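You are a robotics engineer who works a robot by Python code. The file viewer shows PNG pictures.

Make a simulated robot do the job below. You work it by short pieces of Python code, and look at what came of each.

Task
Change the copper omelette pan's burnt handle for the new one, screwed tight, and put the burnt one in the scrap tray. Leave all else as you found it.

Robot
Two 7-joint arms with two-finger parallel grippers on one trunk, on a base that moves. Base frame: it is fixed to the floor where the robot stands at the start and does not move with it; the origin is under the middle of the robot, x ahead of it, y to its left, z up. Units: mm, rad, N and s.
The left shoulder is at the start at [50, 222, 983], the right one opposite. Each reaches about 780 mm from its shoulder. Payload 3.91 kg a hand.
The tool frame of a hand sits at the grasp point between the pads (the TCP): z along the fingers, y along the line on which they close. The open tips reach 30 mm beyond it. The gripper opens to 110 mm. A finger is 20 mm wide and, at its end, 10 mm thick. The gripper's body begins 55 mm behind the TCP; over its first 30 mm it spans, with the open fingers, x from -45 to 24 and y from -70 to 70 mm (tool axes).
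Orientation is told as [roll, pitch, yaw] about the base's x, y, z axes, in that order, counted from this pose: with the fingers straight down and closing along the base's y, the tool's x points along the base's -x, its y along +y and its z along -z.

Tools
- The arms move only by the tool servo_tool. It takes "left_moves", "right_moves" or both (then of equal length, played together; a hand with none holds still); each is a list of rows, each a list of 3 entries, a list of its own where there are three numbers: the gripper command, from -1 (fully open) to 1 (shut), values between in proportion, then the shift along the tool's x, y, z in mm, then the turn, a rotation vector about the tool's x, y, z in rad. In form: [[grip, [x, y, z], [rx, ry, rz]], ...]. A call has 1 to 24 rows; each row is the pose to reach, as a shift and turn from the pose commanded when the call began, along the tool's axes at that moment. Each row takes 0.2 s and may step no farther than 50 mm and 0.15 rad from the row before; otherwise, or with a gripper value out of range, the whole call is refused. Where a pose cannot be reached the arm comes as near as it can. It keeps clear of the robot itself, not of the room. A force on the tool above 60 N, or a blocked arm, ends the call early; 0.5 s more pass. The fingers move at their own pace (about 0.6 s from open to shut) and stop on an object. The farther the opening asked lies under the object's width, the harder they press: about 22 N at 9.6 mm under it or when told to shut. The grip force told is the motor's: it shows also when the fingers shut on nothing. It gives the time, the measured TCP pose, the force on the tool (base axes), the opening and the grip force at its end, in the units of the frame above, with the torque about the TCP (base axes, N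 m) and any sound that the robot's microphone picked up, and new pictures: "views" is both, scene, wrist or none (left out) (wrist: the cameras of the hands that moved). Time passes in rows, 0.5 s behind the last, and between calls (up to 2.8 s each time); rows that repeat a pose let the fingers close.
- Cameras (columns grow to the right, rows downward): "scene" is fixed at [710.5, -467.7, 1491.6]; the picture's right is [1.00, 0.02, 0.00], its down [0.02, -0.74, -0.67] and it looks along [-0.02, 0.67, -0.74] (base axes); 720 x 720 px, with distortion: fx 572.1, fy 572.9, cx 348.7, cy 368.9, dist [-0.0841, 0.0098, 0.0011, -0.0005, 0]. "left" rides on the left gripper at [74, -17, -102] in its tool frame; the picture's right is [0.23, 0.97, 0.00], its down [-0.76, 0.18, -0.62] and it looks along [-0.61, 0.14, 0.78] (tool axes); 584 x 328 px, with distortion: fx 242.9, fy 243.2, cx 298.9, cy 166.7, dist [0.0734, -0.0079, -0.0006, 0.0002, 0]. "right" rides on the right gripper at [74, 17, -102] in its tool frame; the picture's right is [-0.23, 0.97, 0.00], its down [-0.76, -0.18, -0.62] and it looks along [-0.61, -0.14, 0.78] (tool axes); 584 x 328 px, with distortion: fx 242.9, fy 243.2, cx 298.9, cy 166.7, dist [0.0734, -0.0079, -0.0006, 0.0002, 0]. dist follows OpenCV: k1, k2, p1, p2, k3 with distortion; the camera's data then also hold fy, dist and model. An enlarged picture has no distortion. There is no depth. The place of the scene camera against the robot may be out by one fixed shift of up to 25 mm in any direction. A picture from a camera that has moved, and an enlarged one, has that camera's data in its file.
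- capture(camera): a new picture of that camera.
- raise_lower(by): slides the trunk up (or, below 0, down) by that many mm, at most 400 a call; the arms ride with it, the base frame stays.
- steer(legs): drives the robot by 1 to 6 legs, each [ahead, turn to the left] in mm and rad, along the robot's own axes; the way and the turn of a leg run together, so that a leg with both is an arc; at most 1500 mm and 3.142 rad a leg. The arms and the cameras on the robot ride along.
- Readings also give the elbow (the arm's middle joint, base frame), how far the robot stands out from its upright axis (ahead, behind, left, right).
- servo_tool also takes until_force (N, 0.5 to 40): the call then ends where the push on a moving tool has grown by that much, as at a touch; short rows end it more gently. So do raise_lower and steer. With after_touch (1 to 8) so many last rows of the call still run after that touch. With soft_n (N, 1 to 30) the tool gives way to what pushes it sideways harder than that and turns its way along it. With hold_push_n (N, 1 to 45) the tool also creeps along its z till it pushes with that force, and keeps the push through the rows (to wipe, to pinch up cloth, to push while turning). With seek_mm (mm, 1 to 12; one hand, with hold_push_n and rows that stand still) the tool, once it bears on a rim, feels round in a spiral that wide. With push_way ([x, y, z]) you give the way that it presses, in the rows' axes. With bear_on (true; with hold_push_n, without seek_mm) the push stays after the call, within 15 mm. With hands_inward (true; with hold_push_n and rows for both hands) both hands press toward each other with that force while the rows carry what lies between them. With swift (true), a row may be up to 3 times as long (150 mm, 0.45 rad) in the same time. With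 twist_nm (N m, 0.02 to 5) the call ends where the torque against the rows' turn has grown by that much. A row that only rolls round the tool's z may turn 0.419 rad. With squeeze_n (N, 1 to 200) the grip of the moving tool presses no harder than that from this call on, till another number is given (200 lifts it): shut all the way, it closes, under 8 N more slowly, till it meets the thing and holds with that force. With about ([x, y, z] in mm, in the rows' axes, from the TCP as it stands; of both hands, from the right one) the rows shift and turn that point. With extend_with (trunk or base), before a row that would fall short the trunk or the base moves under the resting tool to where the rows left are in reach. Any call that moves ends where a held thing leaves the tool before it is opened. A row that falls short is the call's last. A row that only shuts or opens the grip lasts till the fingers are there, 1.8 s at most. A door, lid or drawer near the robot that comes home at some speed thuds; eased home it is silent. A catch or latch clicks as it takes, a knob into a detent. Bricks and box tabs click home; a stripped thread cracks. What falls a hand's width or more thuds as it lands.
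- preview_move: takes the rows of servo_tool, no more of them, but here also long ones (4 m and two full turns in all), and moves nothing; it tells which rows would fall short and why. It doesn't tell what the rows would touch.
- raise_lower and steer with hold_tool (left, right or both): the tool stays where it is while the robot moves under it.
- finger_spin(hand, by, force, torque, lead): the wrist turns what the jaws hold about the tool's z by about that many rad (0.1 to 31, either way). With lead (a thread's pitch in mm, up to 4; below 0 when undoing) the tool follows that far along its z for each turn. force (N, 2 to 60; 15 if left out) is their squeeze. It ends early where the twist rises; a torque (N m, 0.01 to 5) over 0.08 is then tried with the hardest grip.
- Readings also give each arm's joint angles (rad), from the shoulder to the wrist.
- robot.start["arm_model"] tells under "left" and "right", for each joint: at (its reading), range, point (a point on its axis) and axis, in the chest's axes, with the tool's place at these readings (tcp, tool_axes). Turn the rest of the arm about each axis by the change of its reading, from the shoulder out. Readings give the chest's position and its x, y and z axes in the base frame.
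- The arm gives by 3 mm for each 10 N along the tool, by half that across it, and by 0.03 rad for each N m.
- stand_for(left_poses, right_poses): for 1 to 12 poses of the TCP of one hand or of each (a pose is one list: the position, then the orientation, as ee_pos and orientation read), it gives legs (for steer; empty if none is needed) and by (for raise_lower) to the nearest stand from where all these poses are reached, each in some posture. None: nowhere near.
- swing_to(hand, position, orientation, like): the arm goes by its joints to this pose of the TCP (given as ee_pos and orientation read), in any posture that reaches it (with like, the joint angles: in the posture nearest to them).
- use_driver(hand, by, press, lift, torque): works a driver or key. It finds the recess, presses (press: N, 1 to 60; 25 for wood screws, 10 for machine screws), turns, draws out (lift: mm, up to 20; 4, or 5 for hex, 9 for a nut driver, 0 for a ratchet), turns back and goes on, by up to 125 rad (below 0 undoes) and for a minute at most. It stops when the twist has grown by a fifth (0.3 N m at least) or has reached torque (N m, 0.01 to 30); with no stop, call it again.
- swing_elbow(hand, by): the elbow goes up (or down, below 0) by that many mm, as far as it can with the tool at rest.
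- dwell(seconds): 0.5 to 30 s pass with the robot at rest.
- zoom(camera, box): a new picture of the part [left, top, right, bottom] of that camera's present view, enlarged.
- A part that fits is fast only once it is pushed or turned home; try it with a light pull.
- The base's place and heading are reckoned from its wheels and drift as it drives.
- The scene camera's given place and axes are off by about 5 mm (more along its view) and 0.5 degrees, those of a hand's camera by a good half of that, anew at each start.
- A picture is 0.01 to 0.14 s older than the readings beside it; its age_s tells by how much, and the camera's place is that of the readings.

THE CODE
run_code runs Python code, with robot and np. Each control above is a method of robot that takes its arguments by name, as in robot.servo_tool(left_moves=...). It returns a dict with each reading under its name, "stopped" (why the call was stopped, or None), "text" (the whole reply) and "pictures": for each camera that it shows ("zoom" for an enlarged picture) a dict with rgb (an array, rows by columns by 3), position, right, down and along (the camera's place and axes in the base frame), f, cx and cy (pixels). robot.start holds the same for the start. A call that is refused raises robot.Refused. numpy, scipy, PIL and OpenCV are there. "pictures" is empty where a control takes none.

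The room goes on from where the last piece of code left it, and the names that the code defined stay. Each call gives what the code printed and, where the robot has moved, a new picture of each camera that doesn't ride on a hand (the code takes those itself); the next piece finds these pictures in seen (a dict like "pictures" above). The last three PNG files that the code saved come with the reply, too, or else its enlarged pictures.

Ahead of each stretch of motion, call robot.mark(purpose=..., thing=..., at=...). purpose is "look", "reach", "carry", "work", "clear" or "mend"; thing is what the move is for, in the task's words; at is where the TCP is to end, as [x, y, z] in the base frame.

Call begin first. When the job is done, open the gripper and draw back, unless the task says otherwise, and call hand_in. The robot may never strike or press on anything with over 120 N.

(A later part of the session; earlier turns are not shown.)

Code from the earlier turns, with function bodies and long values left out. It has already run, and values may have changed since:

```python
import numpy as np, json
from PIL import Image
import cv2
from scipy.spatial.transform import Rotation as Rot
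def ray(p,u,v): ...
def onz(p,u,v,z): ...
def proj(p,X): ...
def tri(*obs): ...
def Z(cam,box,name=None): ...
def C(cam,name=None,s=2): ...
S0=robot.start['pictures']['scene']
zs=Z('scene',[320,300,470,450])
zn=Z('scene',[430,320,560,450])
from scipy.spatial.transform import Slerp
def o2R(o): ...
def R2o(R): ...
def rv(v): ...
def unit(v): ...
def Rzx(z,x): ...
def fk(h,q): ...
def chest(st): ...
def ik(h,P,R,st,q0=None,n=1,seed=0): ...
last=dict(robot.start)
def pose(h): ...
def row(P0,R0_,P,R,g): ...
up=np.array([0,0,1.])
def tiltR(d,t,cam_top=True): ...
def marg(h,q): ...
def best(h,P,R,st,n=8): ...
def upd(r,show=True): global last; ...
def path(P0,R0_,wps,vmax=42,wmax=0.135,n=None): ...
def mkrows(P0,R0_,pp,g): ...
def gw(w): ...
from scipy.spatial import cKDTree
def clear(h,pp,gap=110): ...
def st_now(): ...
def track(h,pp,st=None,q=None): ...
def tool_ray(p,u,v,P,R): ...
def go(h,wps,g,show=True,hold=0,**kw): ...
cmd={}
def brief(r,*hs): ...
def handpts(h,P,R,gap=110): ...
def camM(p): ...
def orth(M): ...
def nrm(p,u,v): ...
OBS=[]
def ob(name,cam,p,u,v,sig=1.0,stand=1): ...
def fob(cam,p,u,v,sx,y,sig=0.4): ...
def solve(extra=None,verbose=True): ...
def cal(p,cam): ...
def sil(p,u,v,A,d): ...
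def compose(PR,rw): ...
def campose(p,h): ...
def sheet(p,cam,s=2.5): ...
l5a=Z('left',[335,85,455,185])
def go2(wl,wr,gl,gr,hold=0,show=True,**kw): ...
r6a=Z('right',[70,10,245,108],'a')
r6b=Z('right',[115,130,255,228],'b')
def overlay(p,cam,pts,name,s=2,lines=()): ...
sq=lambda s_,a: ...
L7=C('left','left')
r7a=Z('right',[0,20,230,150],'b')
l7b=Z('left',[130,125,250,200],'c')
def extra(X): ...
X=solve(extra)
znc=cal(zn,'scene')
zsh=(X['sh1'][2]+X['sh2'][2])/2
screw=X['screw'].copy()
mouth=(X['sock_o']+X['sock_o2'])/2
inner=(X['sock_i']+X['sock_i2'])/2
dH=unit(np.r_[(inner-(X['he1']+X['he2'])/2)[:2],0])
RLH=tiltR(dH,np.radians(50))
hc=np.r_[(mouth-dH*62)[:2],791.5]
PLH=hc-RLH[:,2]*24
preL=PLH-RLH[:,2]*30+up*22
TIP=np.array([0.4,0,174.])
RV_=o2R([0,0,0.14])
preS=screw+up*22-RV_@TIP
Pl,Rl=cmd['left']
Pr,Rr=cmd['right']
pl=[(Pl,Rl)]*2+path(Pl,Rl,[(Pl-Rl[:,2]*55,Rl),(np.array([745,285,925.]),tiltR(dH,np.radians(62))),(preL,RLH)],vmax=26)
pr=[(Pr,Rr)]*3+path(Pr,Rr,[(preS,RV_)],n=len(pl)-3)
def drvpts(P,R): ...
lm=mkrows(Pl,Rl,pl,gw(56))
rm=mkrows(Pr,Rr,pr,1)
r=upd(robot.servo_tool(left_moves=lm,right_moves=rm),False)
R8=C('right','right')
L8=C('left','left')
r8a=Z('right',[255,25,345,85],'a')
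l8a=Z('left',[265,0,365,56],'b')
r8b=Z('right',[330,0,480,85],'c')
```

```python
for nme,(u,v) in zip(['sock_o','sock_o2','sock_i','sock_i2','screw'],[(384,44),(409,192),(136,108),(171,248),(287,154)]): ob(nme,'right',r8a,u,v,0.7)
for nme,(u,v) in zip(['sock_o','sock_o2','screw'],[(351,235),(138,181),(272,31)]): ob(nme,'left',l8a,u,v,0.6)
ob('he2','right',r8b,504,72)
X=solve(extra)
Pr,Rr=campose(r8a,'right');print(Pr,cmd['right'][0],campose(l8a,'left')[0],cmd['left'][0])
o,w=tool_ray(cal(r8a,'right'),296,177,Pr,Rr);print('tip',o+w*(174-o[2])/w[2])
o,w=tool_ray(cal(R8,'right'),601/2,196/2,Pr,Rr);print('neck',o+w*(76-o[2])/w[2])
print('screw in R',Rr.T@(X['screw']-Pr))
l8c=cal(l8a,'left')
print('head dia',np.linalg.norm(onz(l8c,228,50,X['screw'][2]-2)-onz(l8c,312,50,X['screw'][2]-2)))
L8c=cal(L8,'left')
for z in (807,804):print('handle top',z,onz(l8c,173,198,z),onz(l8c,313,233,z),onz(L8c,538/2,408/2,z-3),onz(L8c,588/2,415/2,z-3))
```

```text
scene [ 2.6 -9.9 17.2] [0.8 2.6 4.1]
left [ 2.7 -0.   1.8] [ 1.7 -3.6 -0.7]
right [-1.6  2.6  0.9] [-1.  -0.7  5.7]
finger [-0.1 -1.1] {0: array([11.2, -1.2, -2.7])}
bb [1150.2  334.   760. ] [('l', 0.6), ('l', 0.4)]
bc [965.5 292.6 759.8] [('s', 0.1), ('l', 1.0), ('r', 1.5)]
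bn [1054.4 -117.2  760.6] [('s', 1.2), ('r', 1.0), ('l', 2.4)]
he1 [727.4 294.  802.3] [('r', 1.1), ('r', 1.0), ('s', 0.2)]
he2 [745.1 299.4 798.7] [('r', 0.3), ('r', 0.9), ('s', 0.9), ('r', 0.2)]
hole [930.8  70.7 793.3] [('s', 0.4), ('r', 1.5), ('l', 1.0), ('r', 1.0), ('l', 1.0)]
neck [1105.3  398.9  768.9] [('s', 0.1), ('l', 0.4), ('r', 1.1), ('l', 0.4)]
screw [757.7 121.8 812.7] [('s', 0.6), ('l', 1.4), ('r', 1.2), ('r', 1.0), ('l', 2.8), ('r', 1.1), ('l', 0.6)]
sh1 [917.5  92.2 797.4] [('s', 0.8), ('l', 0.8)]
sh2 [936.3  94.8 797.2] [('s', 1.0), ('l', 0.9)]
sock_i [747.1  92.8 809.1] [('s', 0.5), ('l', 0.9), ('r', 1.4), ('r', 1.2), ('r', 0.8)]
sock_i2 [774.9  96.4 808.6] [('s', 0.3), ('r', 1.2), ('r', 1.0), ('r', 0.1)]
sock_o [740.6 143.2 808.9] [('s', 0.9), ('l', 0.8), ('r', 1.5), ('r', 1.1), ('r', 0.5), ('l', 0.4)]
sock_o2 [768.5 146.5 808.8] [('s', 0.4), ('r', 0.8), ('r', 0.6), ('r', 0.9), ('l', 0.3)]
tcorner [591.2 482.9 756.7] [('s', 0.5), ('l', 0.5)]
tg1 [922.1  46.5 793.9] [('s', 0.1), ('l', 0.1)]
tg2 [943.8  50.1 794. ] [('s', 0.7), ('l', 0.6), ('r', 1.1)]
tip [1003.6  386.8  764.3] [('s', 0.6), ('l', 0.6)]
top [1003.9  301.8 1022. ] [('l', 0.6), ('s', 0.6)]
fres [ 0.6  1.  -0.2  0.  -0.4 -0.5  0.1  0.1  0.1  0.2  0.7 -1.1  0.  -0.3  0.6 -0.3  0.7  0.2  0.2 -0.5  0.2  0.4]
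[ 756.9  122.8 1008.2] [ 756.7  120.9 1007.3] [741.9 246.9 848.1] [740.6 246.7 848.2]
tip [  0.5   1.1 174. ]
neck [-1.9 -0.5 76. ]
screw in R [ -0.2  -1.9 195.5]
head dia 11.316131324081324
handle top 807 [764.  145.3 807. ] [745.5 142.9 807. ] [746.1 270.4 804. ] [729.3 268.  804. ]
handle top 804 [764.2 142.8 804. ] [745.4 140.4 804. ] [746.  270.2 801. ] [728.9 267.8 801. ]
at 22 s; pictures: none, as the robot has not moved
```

```python
o,w=tool_ray(cal(r8a,'right'),287,154,Pr,Rr);sR=o+w*(195.3-o[2])/w[2];print('screw in R',sR)
TIP=np.array([0.5,1.1,174.])
Pl,Rl=campose(l8a,'left')
a1=(onz(l8c,173,198,807)+onz(l8c,313,233,807))/2;a2=(onz(L8c,521/2,406/2,795)+onz(L8c,602/2,418/2,795))/2
print(Rl.T@(a1-Pl),Rl.T@(a2-Pl))
hc=a1+(a2-a1)*62/np.linalg.norm((a2-a1)[:2]);hc[2]=791.5
hc=hc+(cmd['left'][0]-Pl)
dB=unit(np.r_[(a1-a2)[:2],0]);print(dB*100,hc)
RLH=tiltR(dB,np.radians(50));PLH=hc-RLH[:,2]*24
Pc,Rc=cmd['right'];PS=Pc+Rc@(sR-TIP-[0,0,6.5]);print(PS)
pl=path(*cmd['left'],[(PLH,RLH)],vmax=18);pr=path(Pc,Rc,[(PS,Rc)],n=len(pl))
lm=mkrows(*cmd['left'],pl+[pl[-1]]*2,[gw(50)]*(len(pl)+1)+[1]);rm=mkrows(Pc,Rc,pr+[pr[-1]]*2,1)
robot.mark(purpose='reach',thing='burnt handle',at=PLH.tolist())
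r=upd(robot.servo_tool(left_moves=lm,right_moves=rm),False);cmd['left']=pl[-1];cmd['right']=pr[-1];brief(r,'left','right')
r9a=Z('right',[255,25,345,85],'a');L9=C('left','left');l9a=Z('left',[265,0,365,56],'b')
```

```text
screw in R [ -0.3  -0.7 195.3]
[ 35.    0.3 105.8] [-55.2   2.   16.8]
[ 13.9 -99.    0. ] [744.9 205.3 791.6]
[757.8 119.1 992.5]
t 24.1 stopped None
left [742.0, 223.4, 806.9] [-0.004, 0.875, 1.708] F [0.6, 0.0, 0.2] T [-0.05, 0.02, 0.02] gap 29.2 gf 22.4 q [0.84, 1.162, -1.351, 2.105, -1.309, 0.693, -1.031] el [522.7, 558.6, 1009.5]
right [757.0, 119.0, 992.8] [0.003, 0.0, 0.136] F [-0.9, -0.4, 0.2] T [0.02, 0.03, 0.0] gap 28.9 gf 21.9 q [1.784, 0.229, -1.477, 1.888, -1.33, 1.635, -1.464] el [806.2, -165.8, 1155.0]
{'left_mean force': [-0.04, 0.39, -0.29], 'right_mean force': [0.25, -0.11, 0.25], "left joints allow a turn about the tool's z of": [1.92, -4.887], "right joints allow a turn about the tool's z of": [5.585, -1.571]}
at 24 s; pictures: scene, a.png, left.png, b.png
```

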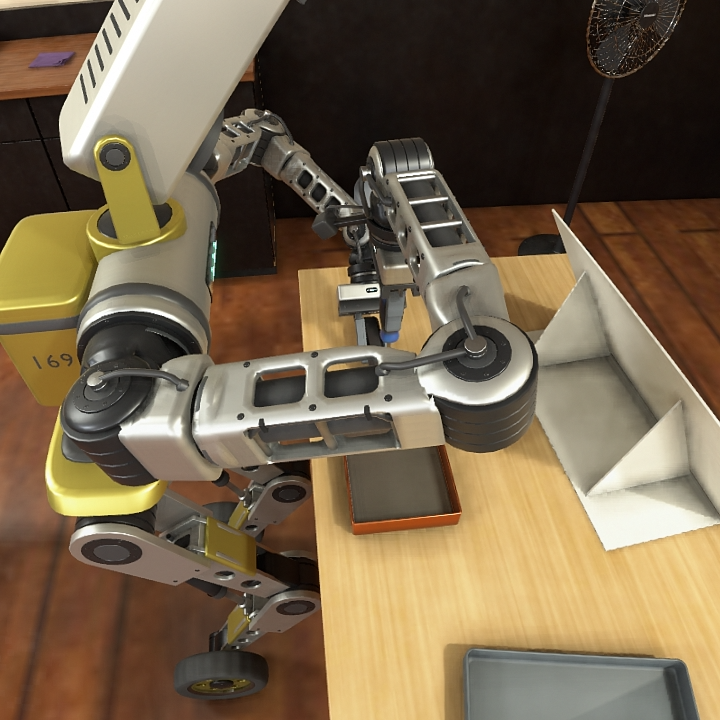

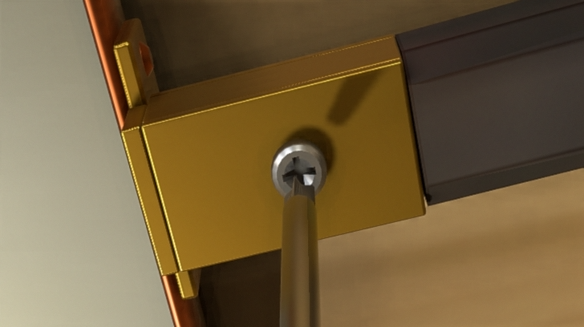

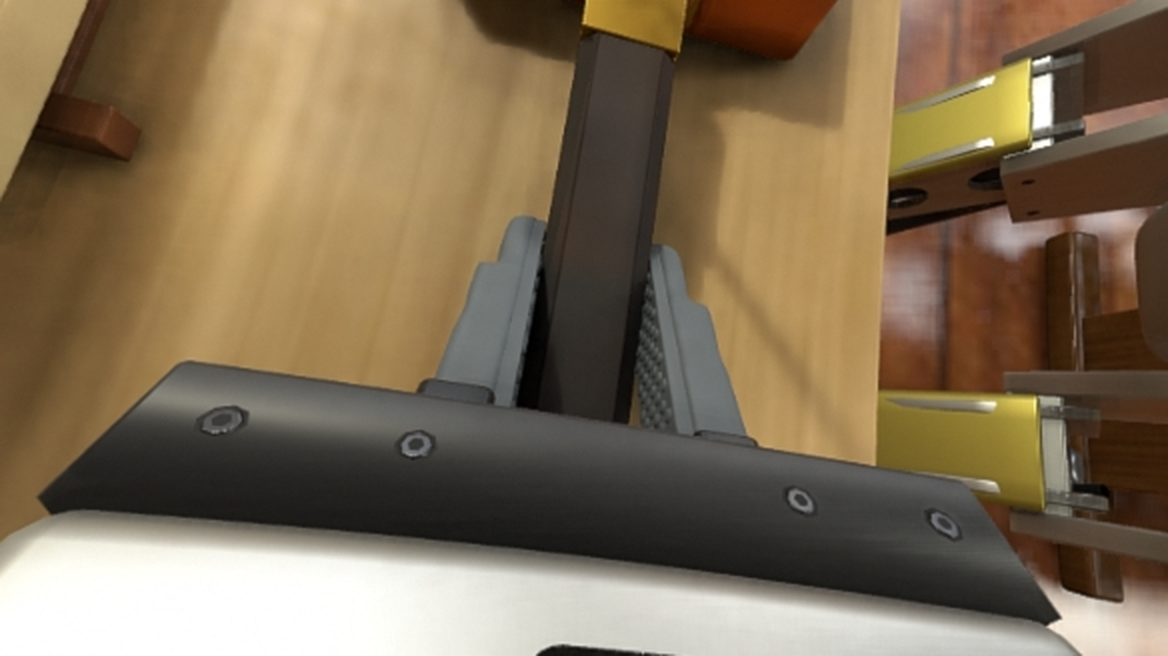

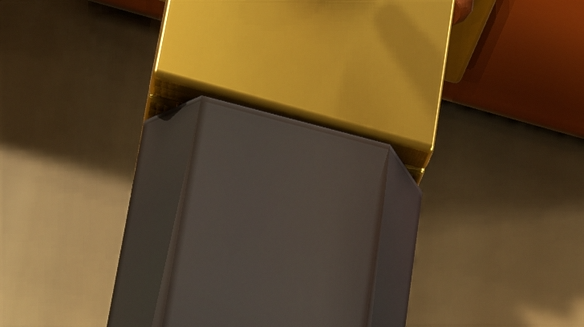

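```python
robot.mark(purpose='work',thing='handle screw',at=PS.tolist())
r=upd(robot.use_driver(hand='right',by=-44,press=10))
r10a=Z('right',[255,25,345,85],'a');R10=C('right','right');l10a=Z('left',[265,0,365,56],'b')
```

```text
Traceback (most recent call last):
  File "code33", line 3, in <module>
    r=upd(robot.use_driver(hand='right',by=-44,press=10))
          ~~~~~~~~~~~~~~~~^^^^^^^^^^^^^^^^^^^^^^^^^^^^^^
Refused: null is not a number from 0 to 20
at 24 s; pictures: none, as the robot has not moved
```

```python
r=upd(robot.use_driver(hand='right',by=-44,press=10,lift=4,torque=3))
r10a=Z('right',[255,25,345,85],'a');R10=C('right','right');l10a=Z('left',[265,0,365,56],'b')
```

```text
t: 86.5
left_ee_pos: [741.9, 223.3, 807.0]
left_orientation: [-0.002, 0.875, 1.708]
left_wrist_force: [0.7, -1.3, 0.0]
left_torque: [-0.03, 0.04, -0.02]
left_finger_gap: 29.2
left_gripper_force: 22.5
left_joint angles: [0.84, 1.162, -1.353, 2.105, -1.311, 0.693, -1.03]
left_elbow: [522.7, 558.6, 1009.5]
right_ee_pos: [755.7, 116.9, 988.8]
right_orientation: [0.004, -0.016, 1.036]
right_wrist_force: [0.3, -1.0, -0.8]
right_torque: [0.0, 0.02, 0.01]
right_finger_gap: 28.9
right_gripper_force: 22.2
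right_joint angles: [1.731, 0.237, -1.44, 1.911, -1.375, 1.663, -2.344]
right_elbow: [811.2, -169.9, 1140.2]
trunk travel left (down, up): [-337.0, 145.0]
robot x, y, heading: [437.0, 53.0, 0.139]
stands out: [396.0, 293.0, 553.0, 326.0]
chest position: [434.6, 55.6, 1095.0]
chest axes: [[0.9904, 0.1386, 0.0], [-0.1386, 0.9904, 0.0], [0.0, 0.0, 1.0]]
turned: -4.206
at 87 s; pictures: scene, a.png, right.png, b.png
```

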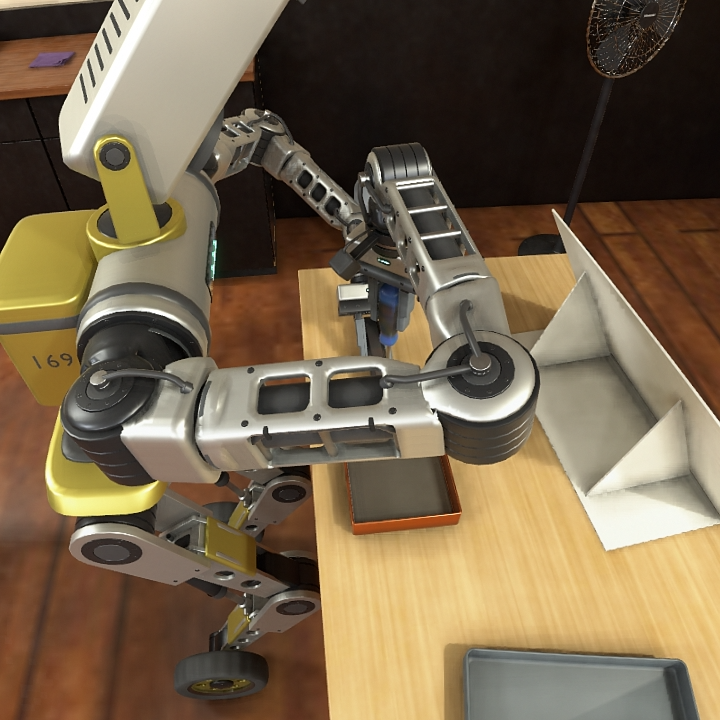

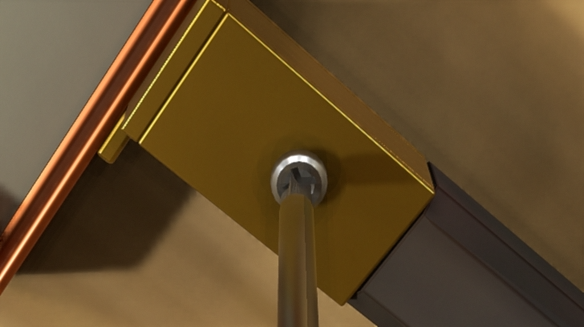

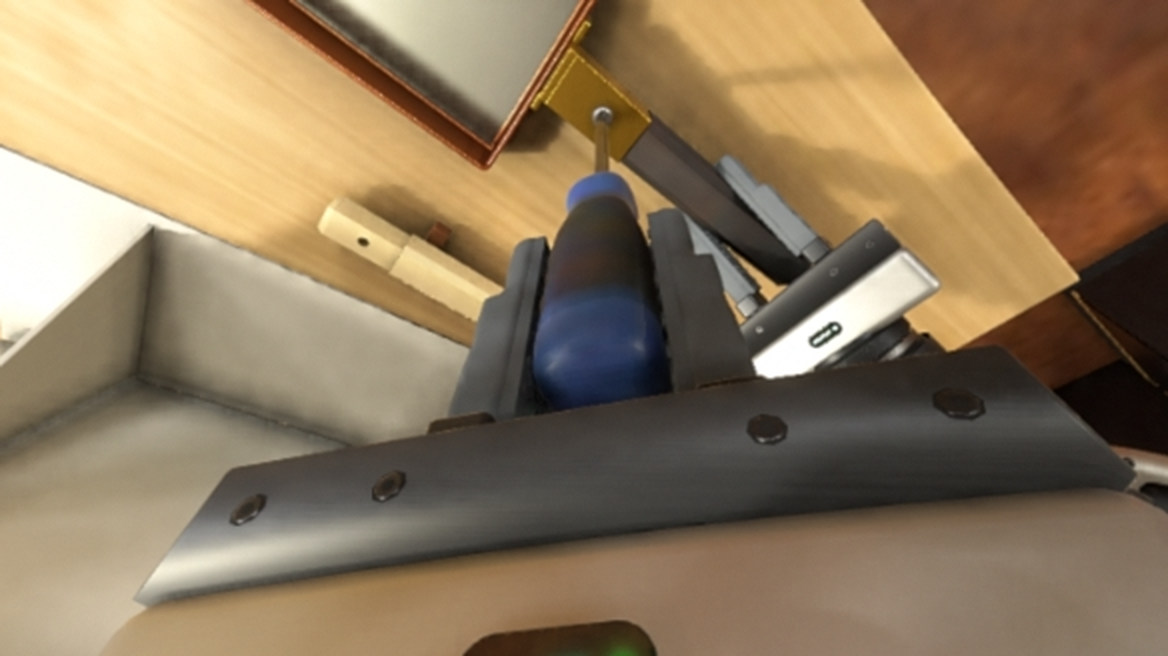

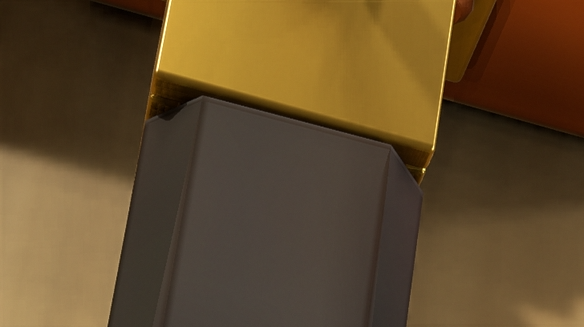

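```python
np.set_printoptions(precision=2)
cmd['right']=pose('right')
Sc=cal(S0,'scene');TZ=756.5
L9c=cal(L9,'left')
E=[onz(Sc,299,270,TZ),onz(Sc,329,719,TZ),onz(Sc,320,590,TZ),onz(L9c,899/2,5/2,TZ),onz(L9c,876/2,460/2,TZ)];print(np.array(E))
ed=unit(E[0]-E[1]);nT=np.cross(ed,up);print(nT,[(e-E[1])@nT for e in E])
def parkpose(y,yaw,camup):
    d=rv([0,0,yaw])@nT;e0=E[1]+ed*(y-E[1][1])/ed[1]
    z=d*np.cos(.045)-up*np.sin(.045)
    return e0+d*35+up*15.7,Rzx(z,up if camup else -up)
for y in (-190,-230):
  for yaw in (0,.3):
    for cu in (0,1):
        P,R=parkpose(y,yaw,cu)
        sols=[a for a in ik('right',P,R,st_now(),n=10,q0=np.array(last['right_joint angles'])) if a[0]<2]
        sols.sort(key=lambda a:np.linalg.norm(a[1]-last['right_joint angles']))
        print(y,yaw,cu,P)
        for a in sols[:2]: print('    ',a[1],round(marg('right',a[1]),2),a[2].round(0))
        print('    ',robot.preview_move(right_moves=[row(*cmd['right'],cmd['right'][0]+up*40,cmd['right'][1],1),row(*cmd['right'],P+up*50,R,1),row(*cmd['right'],P,R,1)])['text'][:400])
```

```text
[[ 591.69  483.23  756.5 ]
 [ 687.29 -320.74  756.5 ]
 [ 669.6  -171.52  756.5 ]
 [ 648.27   29.98  756.5 ]
 [ 621.86  228.79  756.5 ]]
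[ 0.99  0.12 -0.  ] [np.float64(-9.785495755888594e-15), np.float64(0.0), np.float64(0.05698195948217474), np.float64(2.6636223628139493), np.float64(-0.07853071609420746)]
-190 0 0 [ 706.5  -185.87  772.2 ]
     [ 0.8   0.99 -2.56  2.13  1.85  1.99 -0.86] 0.01 [ 661. -382.  962.]
     [-0.91 -0.39  0.46  2.13 -0.98  0.69  0.99] 0.01 [293. -82. 910.]
     right hand would fall short: row 2, 3 (row 2: joint 4 at its end (1 is at the shoulder); short by 268.0 mm and 1.239 rad; another posture of the arm reaches the last pose; with extend_with the robot looks for a place from which the rows are in reach)
-190 0 1 [ 706.5  -185.87  772.2 ]
     [-0.91 -0.39  0.46  2.13 -0.98  0.69 -2.15] 0.01 [293. -82. 910.]
     [-1.01 -0.13  0.27  2.13 -0.52  0.5  -2.53] 0.14 [ 272. -157.  922.]
     right hand would fall short: row 2, 3 (row 2: joint 4 at its end (1 is at the shoulder); short by 183.0 mm and 1.222 rad; another posture of the arm reaches the last pose; with extend_with the robot looks for a place from which the rows are in reach)
-190 0.3 0 [ 703.72 -175.78  772.2 ]
     [ 0.84  1.16 -2.56  2.09  1.58  1.65 -0.78] 0.01 [ 636. -412.  997.]
     [-0.84 -0.29  0.57  2.09 -1.14  0.97  1.21] 0.11 [ 303. -112.  890.]
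     right hand would fall short: row 2, 3 (row 2: joint 4 at its end (1 is at the shoulder); short by 263.0 mm and 1.169 rad; another posture of the arm reaches the last pose; with extend_with the robot looks for a place from which the rows are in reach)
-190 0.3 1 [ 703.72 -175.78  772.2 ]
     [-0.82 -0.32  0.6   2.09 -1.17  1.   -1.91] 0.09 [ 307. -104.  888.]
     [-0.76 -0.39  0.68  2.09 -1.24  1.09 -1.87] 0.01 [321. -82. 882.]
     right hand would fall short: row 2, 3 (row 2: joint 4 at its end (1 is at the shoulder); short by 204.0 mm and 1.518 rad; another posture of the arm reaches the last pose; with extend_with the robot looks for a place from which the rows are in reach)
-230 0 0 [ 711.25 -225.87  772.2 ]
     [ 0.82  1.14 -2.56  2.1   1.79  1.89 -0.75] 0.01 [ 637. -409.  991.]
     [-0.8  -0.39  0.65  2.1  -1.08  0.8   1.17] 0.01 [313. -82. 889.]
     right hand would fall short: row 2, 3 (row 2: joint 4 at its end (1 is at the shoulder); short by 297.0 mm and 1.274 rad; another posture of the arm reaches the last pose; with extend_with the robot looks for a place from which the rows are in reach)
-230 0 1 [ 711.25 -225.87  772.2 ]
     [-0.8  -0.39  0.65  2.1  -1.08  0.8  -1.97] 0.01 [313. -82. 889.]
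     [-1.03  0.06  0.3   2.1  -0.22  0.47 -2.67] 0.12 [ 276. -214.  926.]
     right hand would fall short: row 2, 3 (row 2: joint 4 at its end (1 is at the shoulder); short by 218.0 mm and 1.344 rad; another posture of the arm reaches the last pose; with extend_with the robot looks for a place from which the rows are in reach)
-230 0.3 0 [ 708.48 -215.78  772.2 ]
     [ 0.87  1.29 -2.56  2.03  1.5   1.58 -0.64] 0.01 [ 613. -430. 1023.]
     [-1.12  0.58  0.14  2.03 -2.85 -0.62 -2.99] 0.01 [ 325. -351.  970.]
     right hand would fall short: row 2, 3 (row 2: joint 4 at its end (1 is at the shoulder); short by 290.0 mm and 1.187 rad; another posture of the arm reaches the last pose; with extend_with the robot looks for a place from which the rows are in reach)
-230 0.3 1 [ 708.48 -215.78  772.2 ]
     [-0.7  -0.31  0.78  2.03 -1.21  1.14 -1.8 ] 0.1 [ 332. -106.  865.]
     [-0.6  -0.39  0.9   2.03 -1.3   1.27 -1.76] 0.01 [355. -80. 855.]
     right hand would fall short: row 2, 3 (row 2: joint 4 at its end (1 is at the shoulder); short by 236.0 mm and 1.606 rad; another posture of the arm reaches the last pose; with extend_with the robot looks for a place from which the rows are in reach)
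at 87 s; pictures: scene
```

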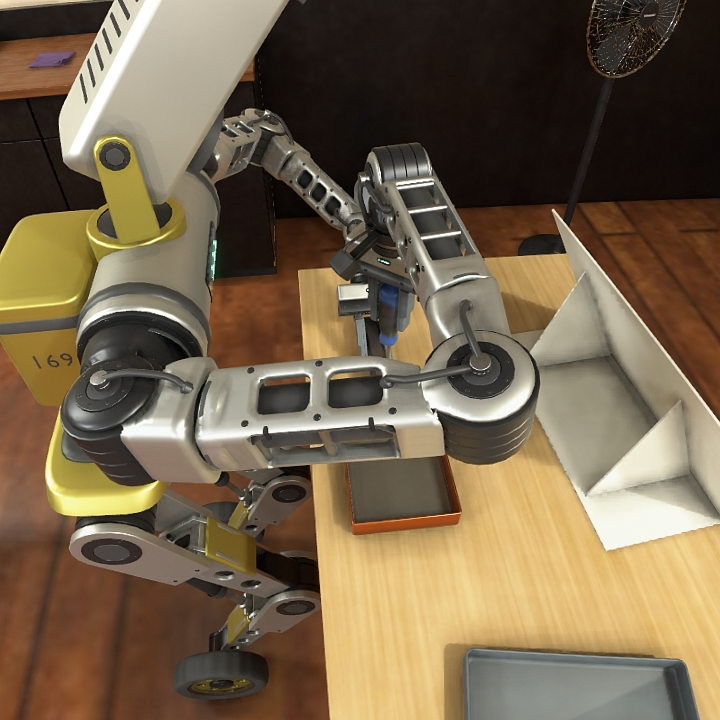

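```python
np.set_printoptions(precision=1)
c=cal(l7b,'left');print('hole dia',np.linalg.norm(onz(c,246.5,110,793.3)-onz(c,269.5,113,793.3)))
c=cal(zn,'scene');print('hole dia',np.linalg.norm(onz(c,372,572,793.3)-onz(c,400,572,793.3)))
c=cal(r9a,'right');print('head',np.linalg.norm(onz(c,272,173,811)-onz(c,326,173,811)),'shank',np.linalg.norm(onz(c,283,200,830)-onz(c,315,200,830)))
r10b=Z('right',[150,90,230,150],'a');r10c=Z('right',[300,45,480,175],'b')
Image.fromarray(l5a['rgb']).resize((1168,654),Image.LANCZOS).save('c.png')
```

```text
hole dia 7.566725175415769
hole dia 7.748105556589426
head 10.51796119614138 shank 5.885066593604804
at 87 s; pictures: a.png, b.png, c.png
```

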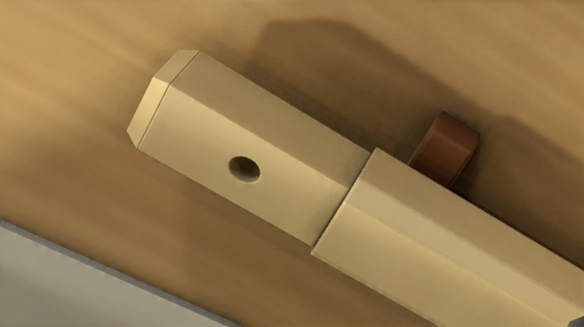

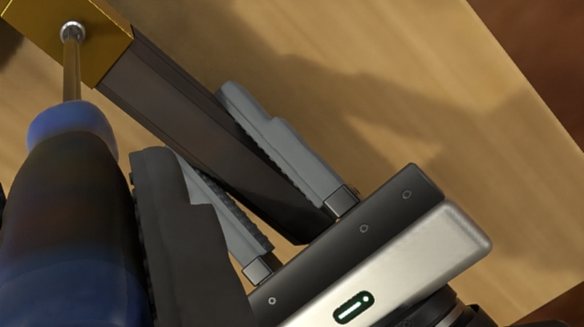

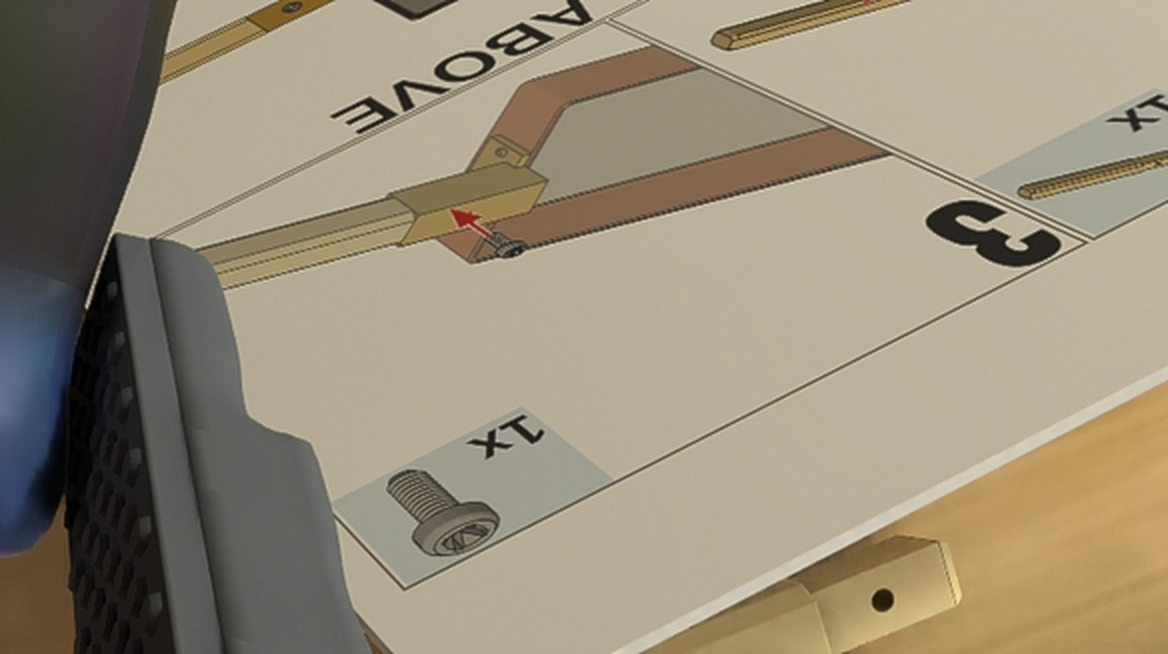

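```python
def sheet2(p,cam,u0,u1,v0,v1,s):
    pc=cal(p,cam);A=np.array([1153,334,763.]);Cc=X['top'].copy()
    ev=unit(A-Cc);eu=unit(X['bc']-X['bn']);ev=unit(ev-eu*(ev@eu))
    uu,vv=np.meshgrid(np.arange(u0,u1,1/s),np.arange(v0,v1,1/s))
    P=Cc[None,None]+uu[...,None]*eu+vv[...,None]*ev
    m=proj(pc,P.reshape(-1,3)).reshape(*uu.shape,2).astype(np.float32)
    return cv2.remap(p['rgb'],m[...,0],m[...,1],cv2.INTER_CUBIC)
Image.fromarray(sheet2(l5a,'left',-60,-5,22,62,16)).save('a.png')
Image.fromarray(sheet2(l5a,'left',-110,-40,88,148,12)).save('b.png')
c=cal(r10b,'right')
top=onz(c,173,86,793.5);print(top)
o,w=ray(c,199,53);n_=unit(np.cross(up,X['tg2']-X['tg1']));print(o+w*((top-o)@n_)/(w@n_))
top=onz(c,347,189,793.5);o,w=ray(c,373,149);print(top,o+w*((top-o)@n_)/(w@n_))
```

```text
[920.9  49.7 793.5]
[918.5  49.3 779.5]
[915.9  93.4 793.5] [944.8  98.2 728.5]
at 87 s; pictures: a.png, b.png
```

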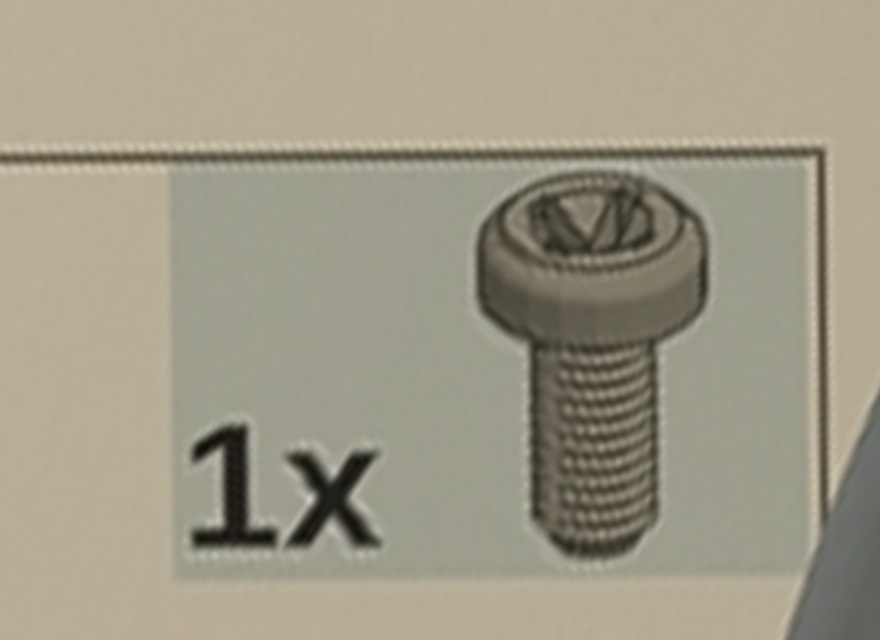

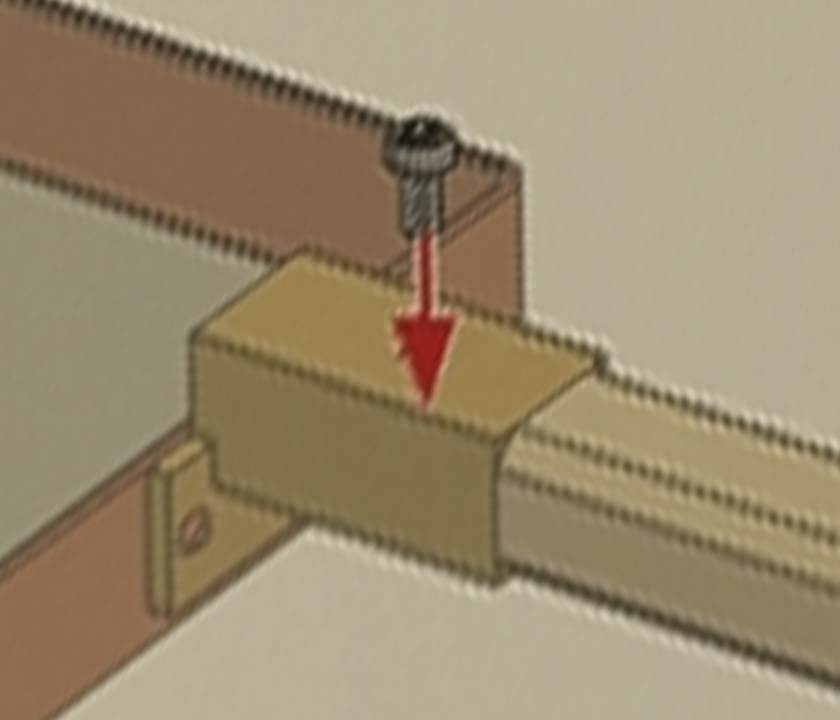

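```python
Pr,Rr=campose(r10a,'right');Pm,Rm=pose('right');print(Pr,Pm,R2o(Rr)*1000,R2o(Rm)*1000)
def seeR(p,u,v,z):
    P_,R_=campose(p,'right');o,w=tool_ray(cal(p,'right'),u,v,P_,R_);return o+w*(z-o[2])/w[2]
s10=seeR(r10a,299,181,175.5);print(s10)
P0=(Pr+Pm)/2;R0_=Slerp([0,1],Rot.from_matrix([Rr,Rm]))(.5).as_matrix()
SW=P0+R0_@s10;print('screw',SW)
yaw0=R2o(R0_)[2]
def drv(yaw,h): 
    R=o2R([0,0,yaw]);return np.array([SW[0],SW[1],SW[2]+h])-R@TIP,R
# row 1: upright and 4 mm clear; then pure rolls
P1,R1_=drv(yaw0,4)
r1=row(P0,R0_,P1,R1_,1);print(r1)
robot.mark(purpose='work',thing='handle screw',at=P1.tolist())
r=upd(robot.servo_tool(right_moves=[r1]),False);cmd['right']=(P1,R1_);brief(r,'right')
ra=Z('right',[275,38,325,78],'a')
rows=[[1,[0,0,0],[0,0,1.5*np.pi*(i+1)/12]] for i in range(12)]
r=upd(robot.servo_tool(right_moves=rows),False);brief(r,'right')
cmd['right']=(P1,R1_@rv([0,0,1.5*np.pi]))
rb=Z('right',[275,38,325,78],'b')
```

```text
[755.2 118.2 988. ] [755.7 116.9 988.8] [   2.8  -19.1 1035.6] [   4.  -16. 1036.]
[ -0.8   1.4 175.5]
screw [755.7 121.9 812.9]
[1.0, [-4.376263757925121, 0.9228461534911974, -2.466520744181123], [0.003390183929797614, 0.0175499077907724, 2.9749499749567527e-05]]
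t 87.2 stopped None
right [757.2, 120.7, 991.0] [0.003, 0.001, 1.032] F [-0.4, -0.3, -1.7] T [-0.04, -0.04, 0.03] gap 28.9 gf 22.7 q [1.737, 0.218, -1.44, 1.88, -1.363, 1.677, -2.351] el [810.3, -160.2, 1146.4]
{"right joints allow a turn about the tool's z of": [6.283, -0.524]}
t 90.0 stopped None
right [757.3, 120.5, 990.6] [-0.003, 0.0, 2.602] F [0.8, 0.1, -1.7] T [0.01, -0.02, 0.03] gap 28.9 gf 21.7 q [2.192, 0.182, -1.88, 1.888, -1.021, 1.243, 2.196] el [763.6, -157.3, 1261.3]
{"right joints allow a turn about the tool's z of": [1.745, -5.236]}
at 90 s; pictures: scene, a.png, b.png
```

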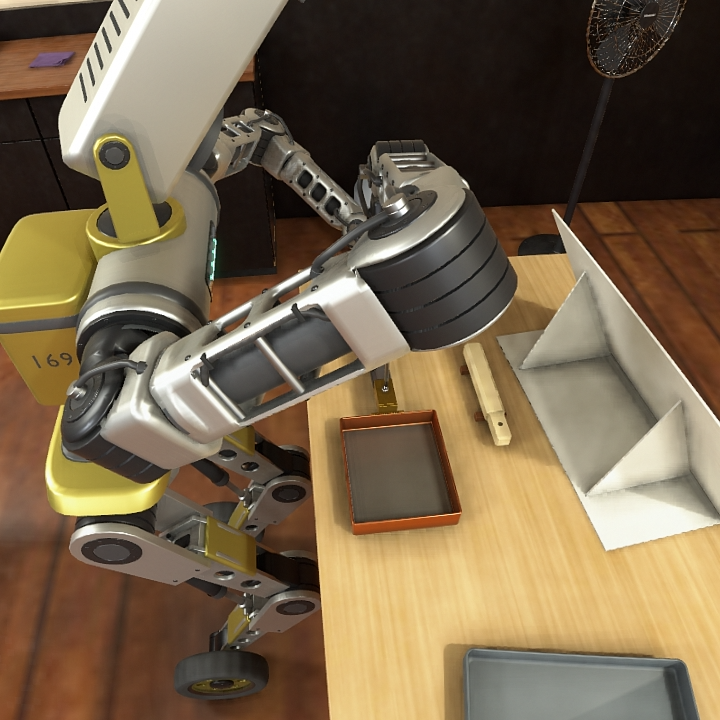

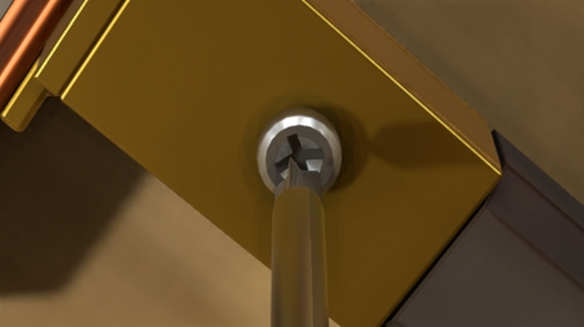

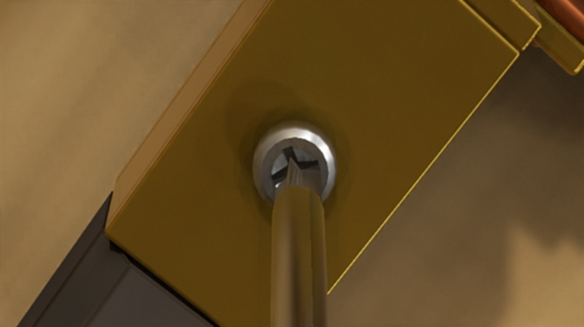

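```python
np.set_printoptions(precision=2)
sa=seeR(ra,299,158,178)[:2];sb=seeR(rb,294,169,178)[:2];tp=seeR(rb,292,160,174)[:2]
Q=np.array([[0,-1],[1,0.]]);c=np.linalg.solve(np.eye(2)-Q,sb-Q@sa);print(sa,sb,'axis',c,'tip',tp,'tip-axis',tp-c,'screw-tip',sb-tp)
sz=Z('scene',[362,365,412,415],'a')
```

```text
[-0.25  1.14] [-1.4   0.22] axis [-0.36  0.1 ] tip [0.74 0.43] tip-axis [1.11 0.33] screw-tip [-2.15 -0.21]
at 90 s; pictures: a.png
```

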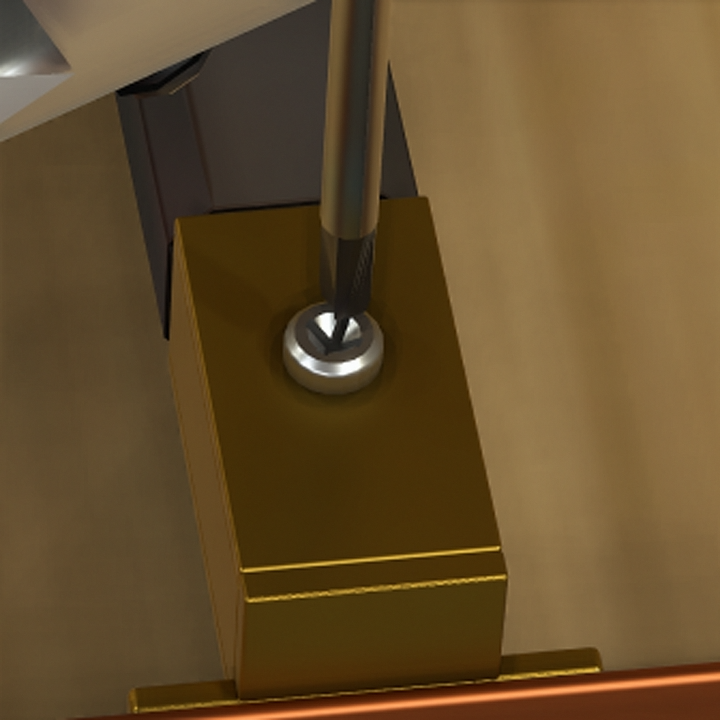

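```python
TIP=np.array([1.1,0.33,174.])
P,R=cmd['right'];SW=P+R@np.r_[sb-c,178];yaw=R2o(R)[2];print(SW,yaw)
pp=[drv(yaw,2),drv(yaw,-1.5),drv(yaw,-4.2)]
r=upd(robot.servo_tool(right_moves=mkrows(P,R,pp,1)),False);cmd['right']=pp[-1];brief(r,'right','left')
rc=Z('right',[275,38,325,78],'a');sz=Z('scene',[362,365,412,415],'b')
```

```text
[755.93 122.17 812.94] 2.606600030949037
t 91.1 stopped None
right [756.1, 121.8, 982.8] [0.001, 0.003, 2.605] F [0.7, -0.1, 1.5] T [-0.16, -0.16, 0.0] gap 28.9 gf 22.0 q [2.18, 0.164, -1.888, 1.887, -1.033, 1.234, 2.204] el [763.6, -151.6, 1260.5]
left [741.9, 223.3, 806.9] [-0.002, 0.875, 1.708] F [-0.1, -0.4, -0.2] T [0.01, 0.01, 0.0] gap 29.2 gf 22.4 q [0.838, 1.161, -1.353, 2.101, -1.309, 0.691, -1.033] el [521.5, 560.2, 1010.9]
{"right joints allow a turn about the tool's z of": [1.745, -5.411]}
at 91 s; pictures: scene, a.png, b.png
```

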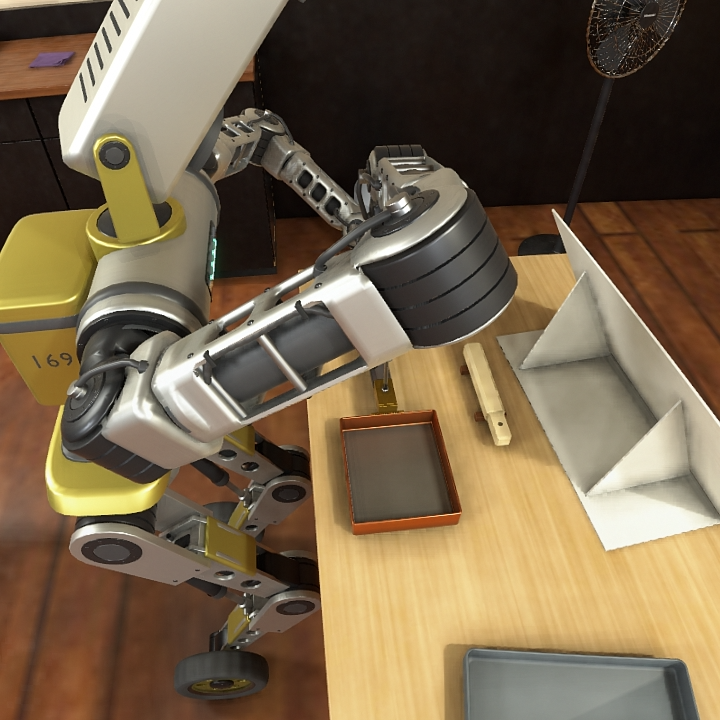

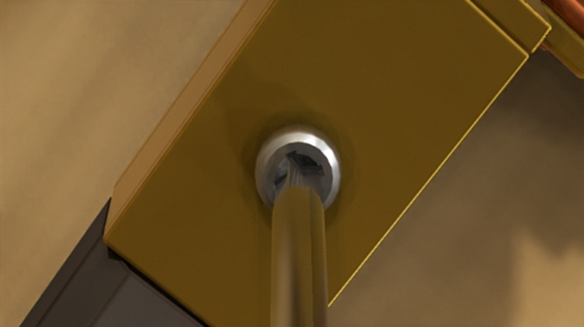

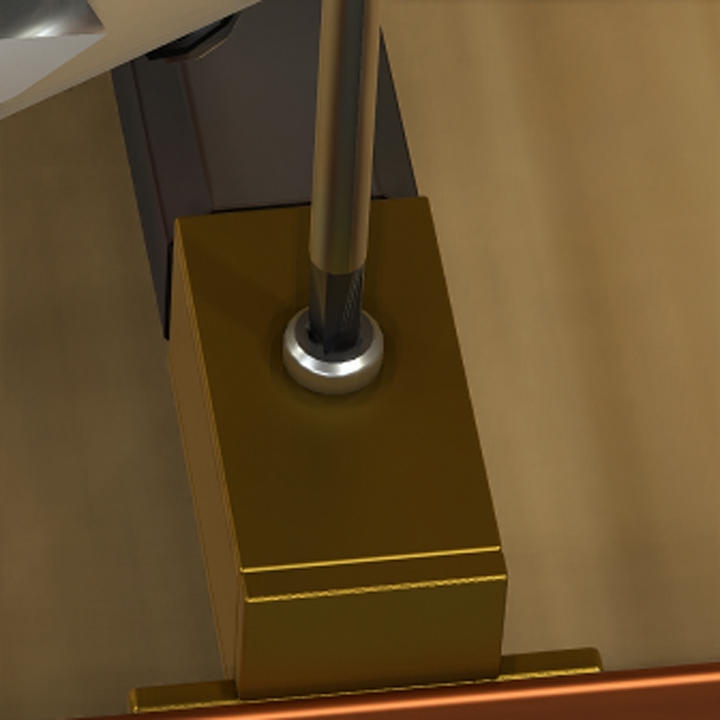

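```python
SW[:2]+=[0.4,-0.4]
turned=4.206
def about_rows(P,R,pp,g):
    # rows for the tip as the moving point
    return [[float(g),[float(a) for a in R.T@((Pn+Rn@TIP)-(P+R@TIP))],[0.,0.,float(an)]] for Pn,Rn,an in pp]
def stroke(ang,h0,h1,pre=(),post=(),**kw):
    """roll by ang about the tool's z (tip fixed in plan), tip height from h0 to h1; pre and post: extra heights"""
    global yaw
    P,R=cmd['right'];n=int(np.ceil(abs(ang)/0.41))
    seq=[(0,h) for h in pre]+[(ang*(i+1)/n,h0+(h1-h0)*(i+1)/n) for i in range(n)]+[(ang,h) for h in post]
    pp=[drv(yaw-a,h)+(a,) for a,h in seq]
    r=upd(robot.servo_tool(right_moves=about_rows(P,R,pp,1),about=TIP.tolist(),**kw),False)
    if r['stopped'] is None: yaw-=ang;cmd['right']=pp[-1][:2]
    return r
A_=1.5*np.pi
r=stroke(-A_,-5.5,-4.75,pre=[-5.5]);brief(r,'right','left')
rc=Z('right',[275,38,325,78],'a');sz=Z('scene',[362,365,412,415],'b')
```

```text
t 94.1 stopped None
right [757.5, 122.3, 984.3] [0.002, 0.005, 1.038] F [-0.3, -0.6, 3.1] T [-0.14, 0.11, 0.01] gap 28.9 gf 22.1 q [1.723, 0.213, -1.456, 1.88, -1.377, 1.667, -2.358] el [811.6, -161.9, 1142.2]
left [741.9, 223.3, 806.9] [-0.004, 0.875, 1.708] F [0.4, -0.4, 0.5] T [0.02, 0.0, -0.03] gap 29.2 gf 22.1 q [0.836, 1.161, -1.354, 2.1, -1.311, 0.689, -1.033] el [521.5, 560.2, 1010.9]
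{"right joints allow a turn about the tool's z of": [6.283, -0.524]}
at 94 s; pictures: scene, a.png, b.png
```

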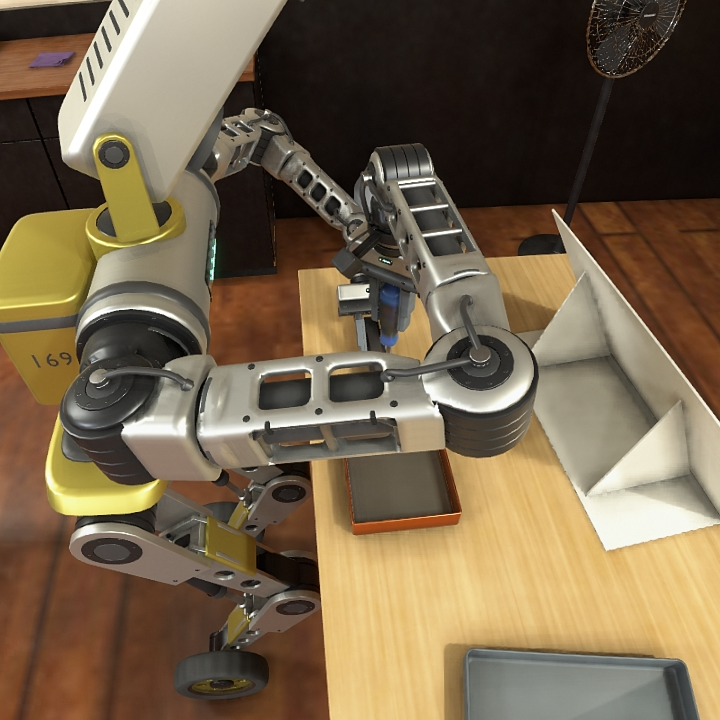

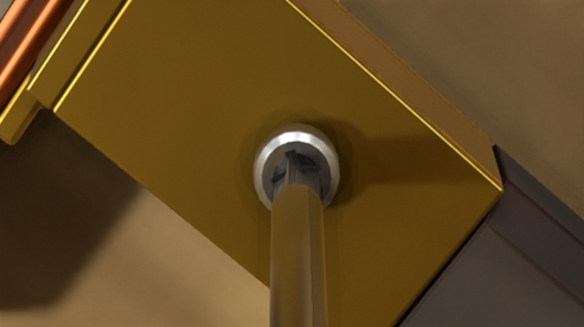

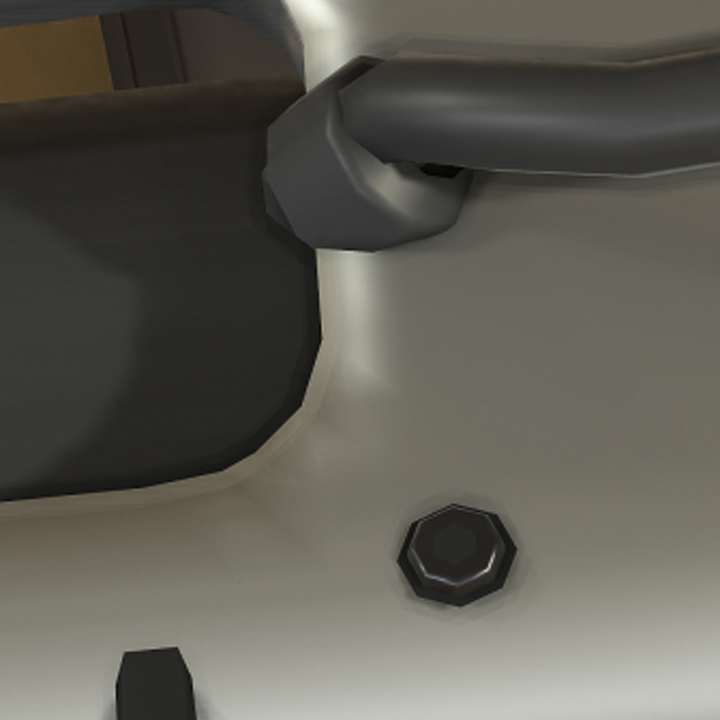

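```python
rise=0.75;turned+=A_;SW[1]-=0.4
def back(rise): return stroke(A_,rise+2,rise+2,pre=[rise-1,rise+2],post=[rise-2,rise-5.5])
def undo(rise): return stroke(-A_,rise-5.5,rise-4.75)
def ft(r): print(r['t'],r['stopped'],r['right_ee_pos'],r['right_wrist_force'],r['right_torque'],'L',r['left_wrist_force'])
shots=[]
def shot():
    p=Z('scene',[362,365,412,415]);shots.append(p['rgb'][200:440,240:430])
r=back(rise);ft(r);shot()
r=undo(rise);ft(r);rise+=.75;turned+=A_
r=back(rise);ft(r);shot()
Image.fromarray(np.hstack(shots)).resize((190*2*len(shots),480)).save('a.png')
```

```text
97.6 None [756.2, 121.6, 984.1] [0.4, -0.4, 1.3] [-0.07, -0.06, 0.05] L [0.6, 0.2, -0.3]
100.6 None [756.9, 120.8, 984.9] [-1.4, -0.6, 4.7] [0.05, 0.03, -0.04] L [0.9, 0.7, 0.1]
104.0 None [756.7, 121.1, 984.3] [0.1, -1.0, 4.0] [-0.11, -0.02, 0.0] L [0.0, -0.3, 0.3]
at 104 s; pictures: scene, a.png
```

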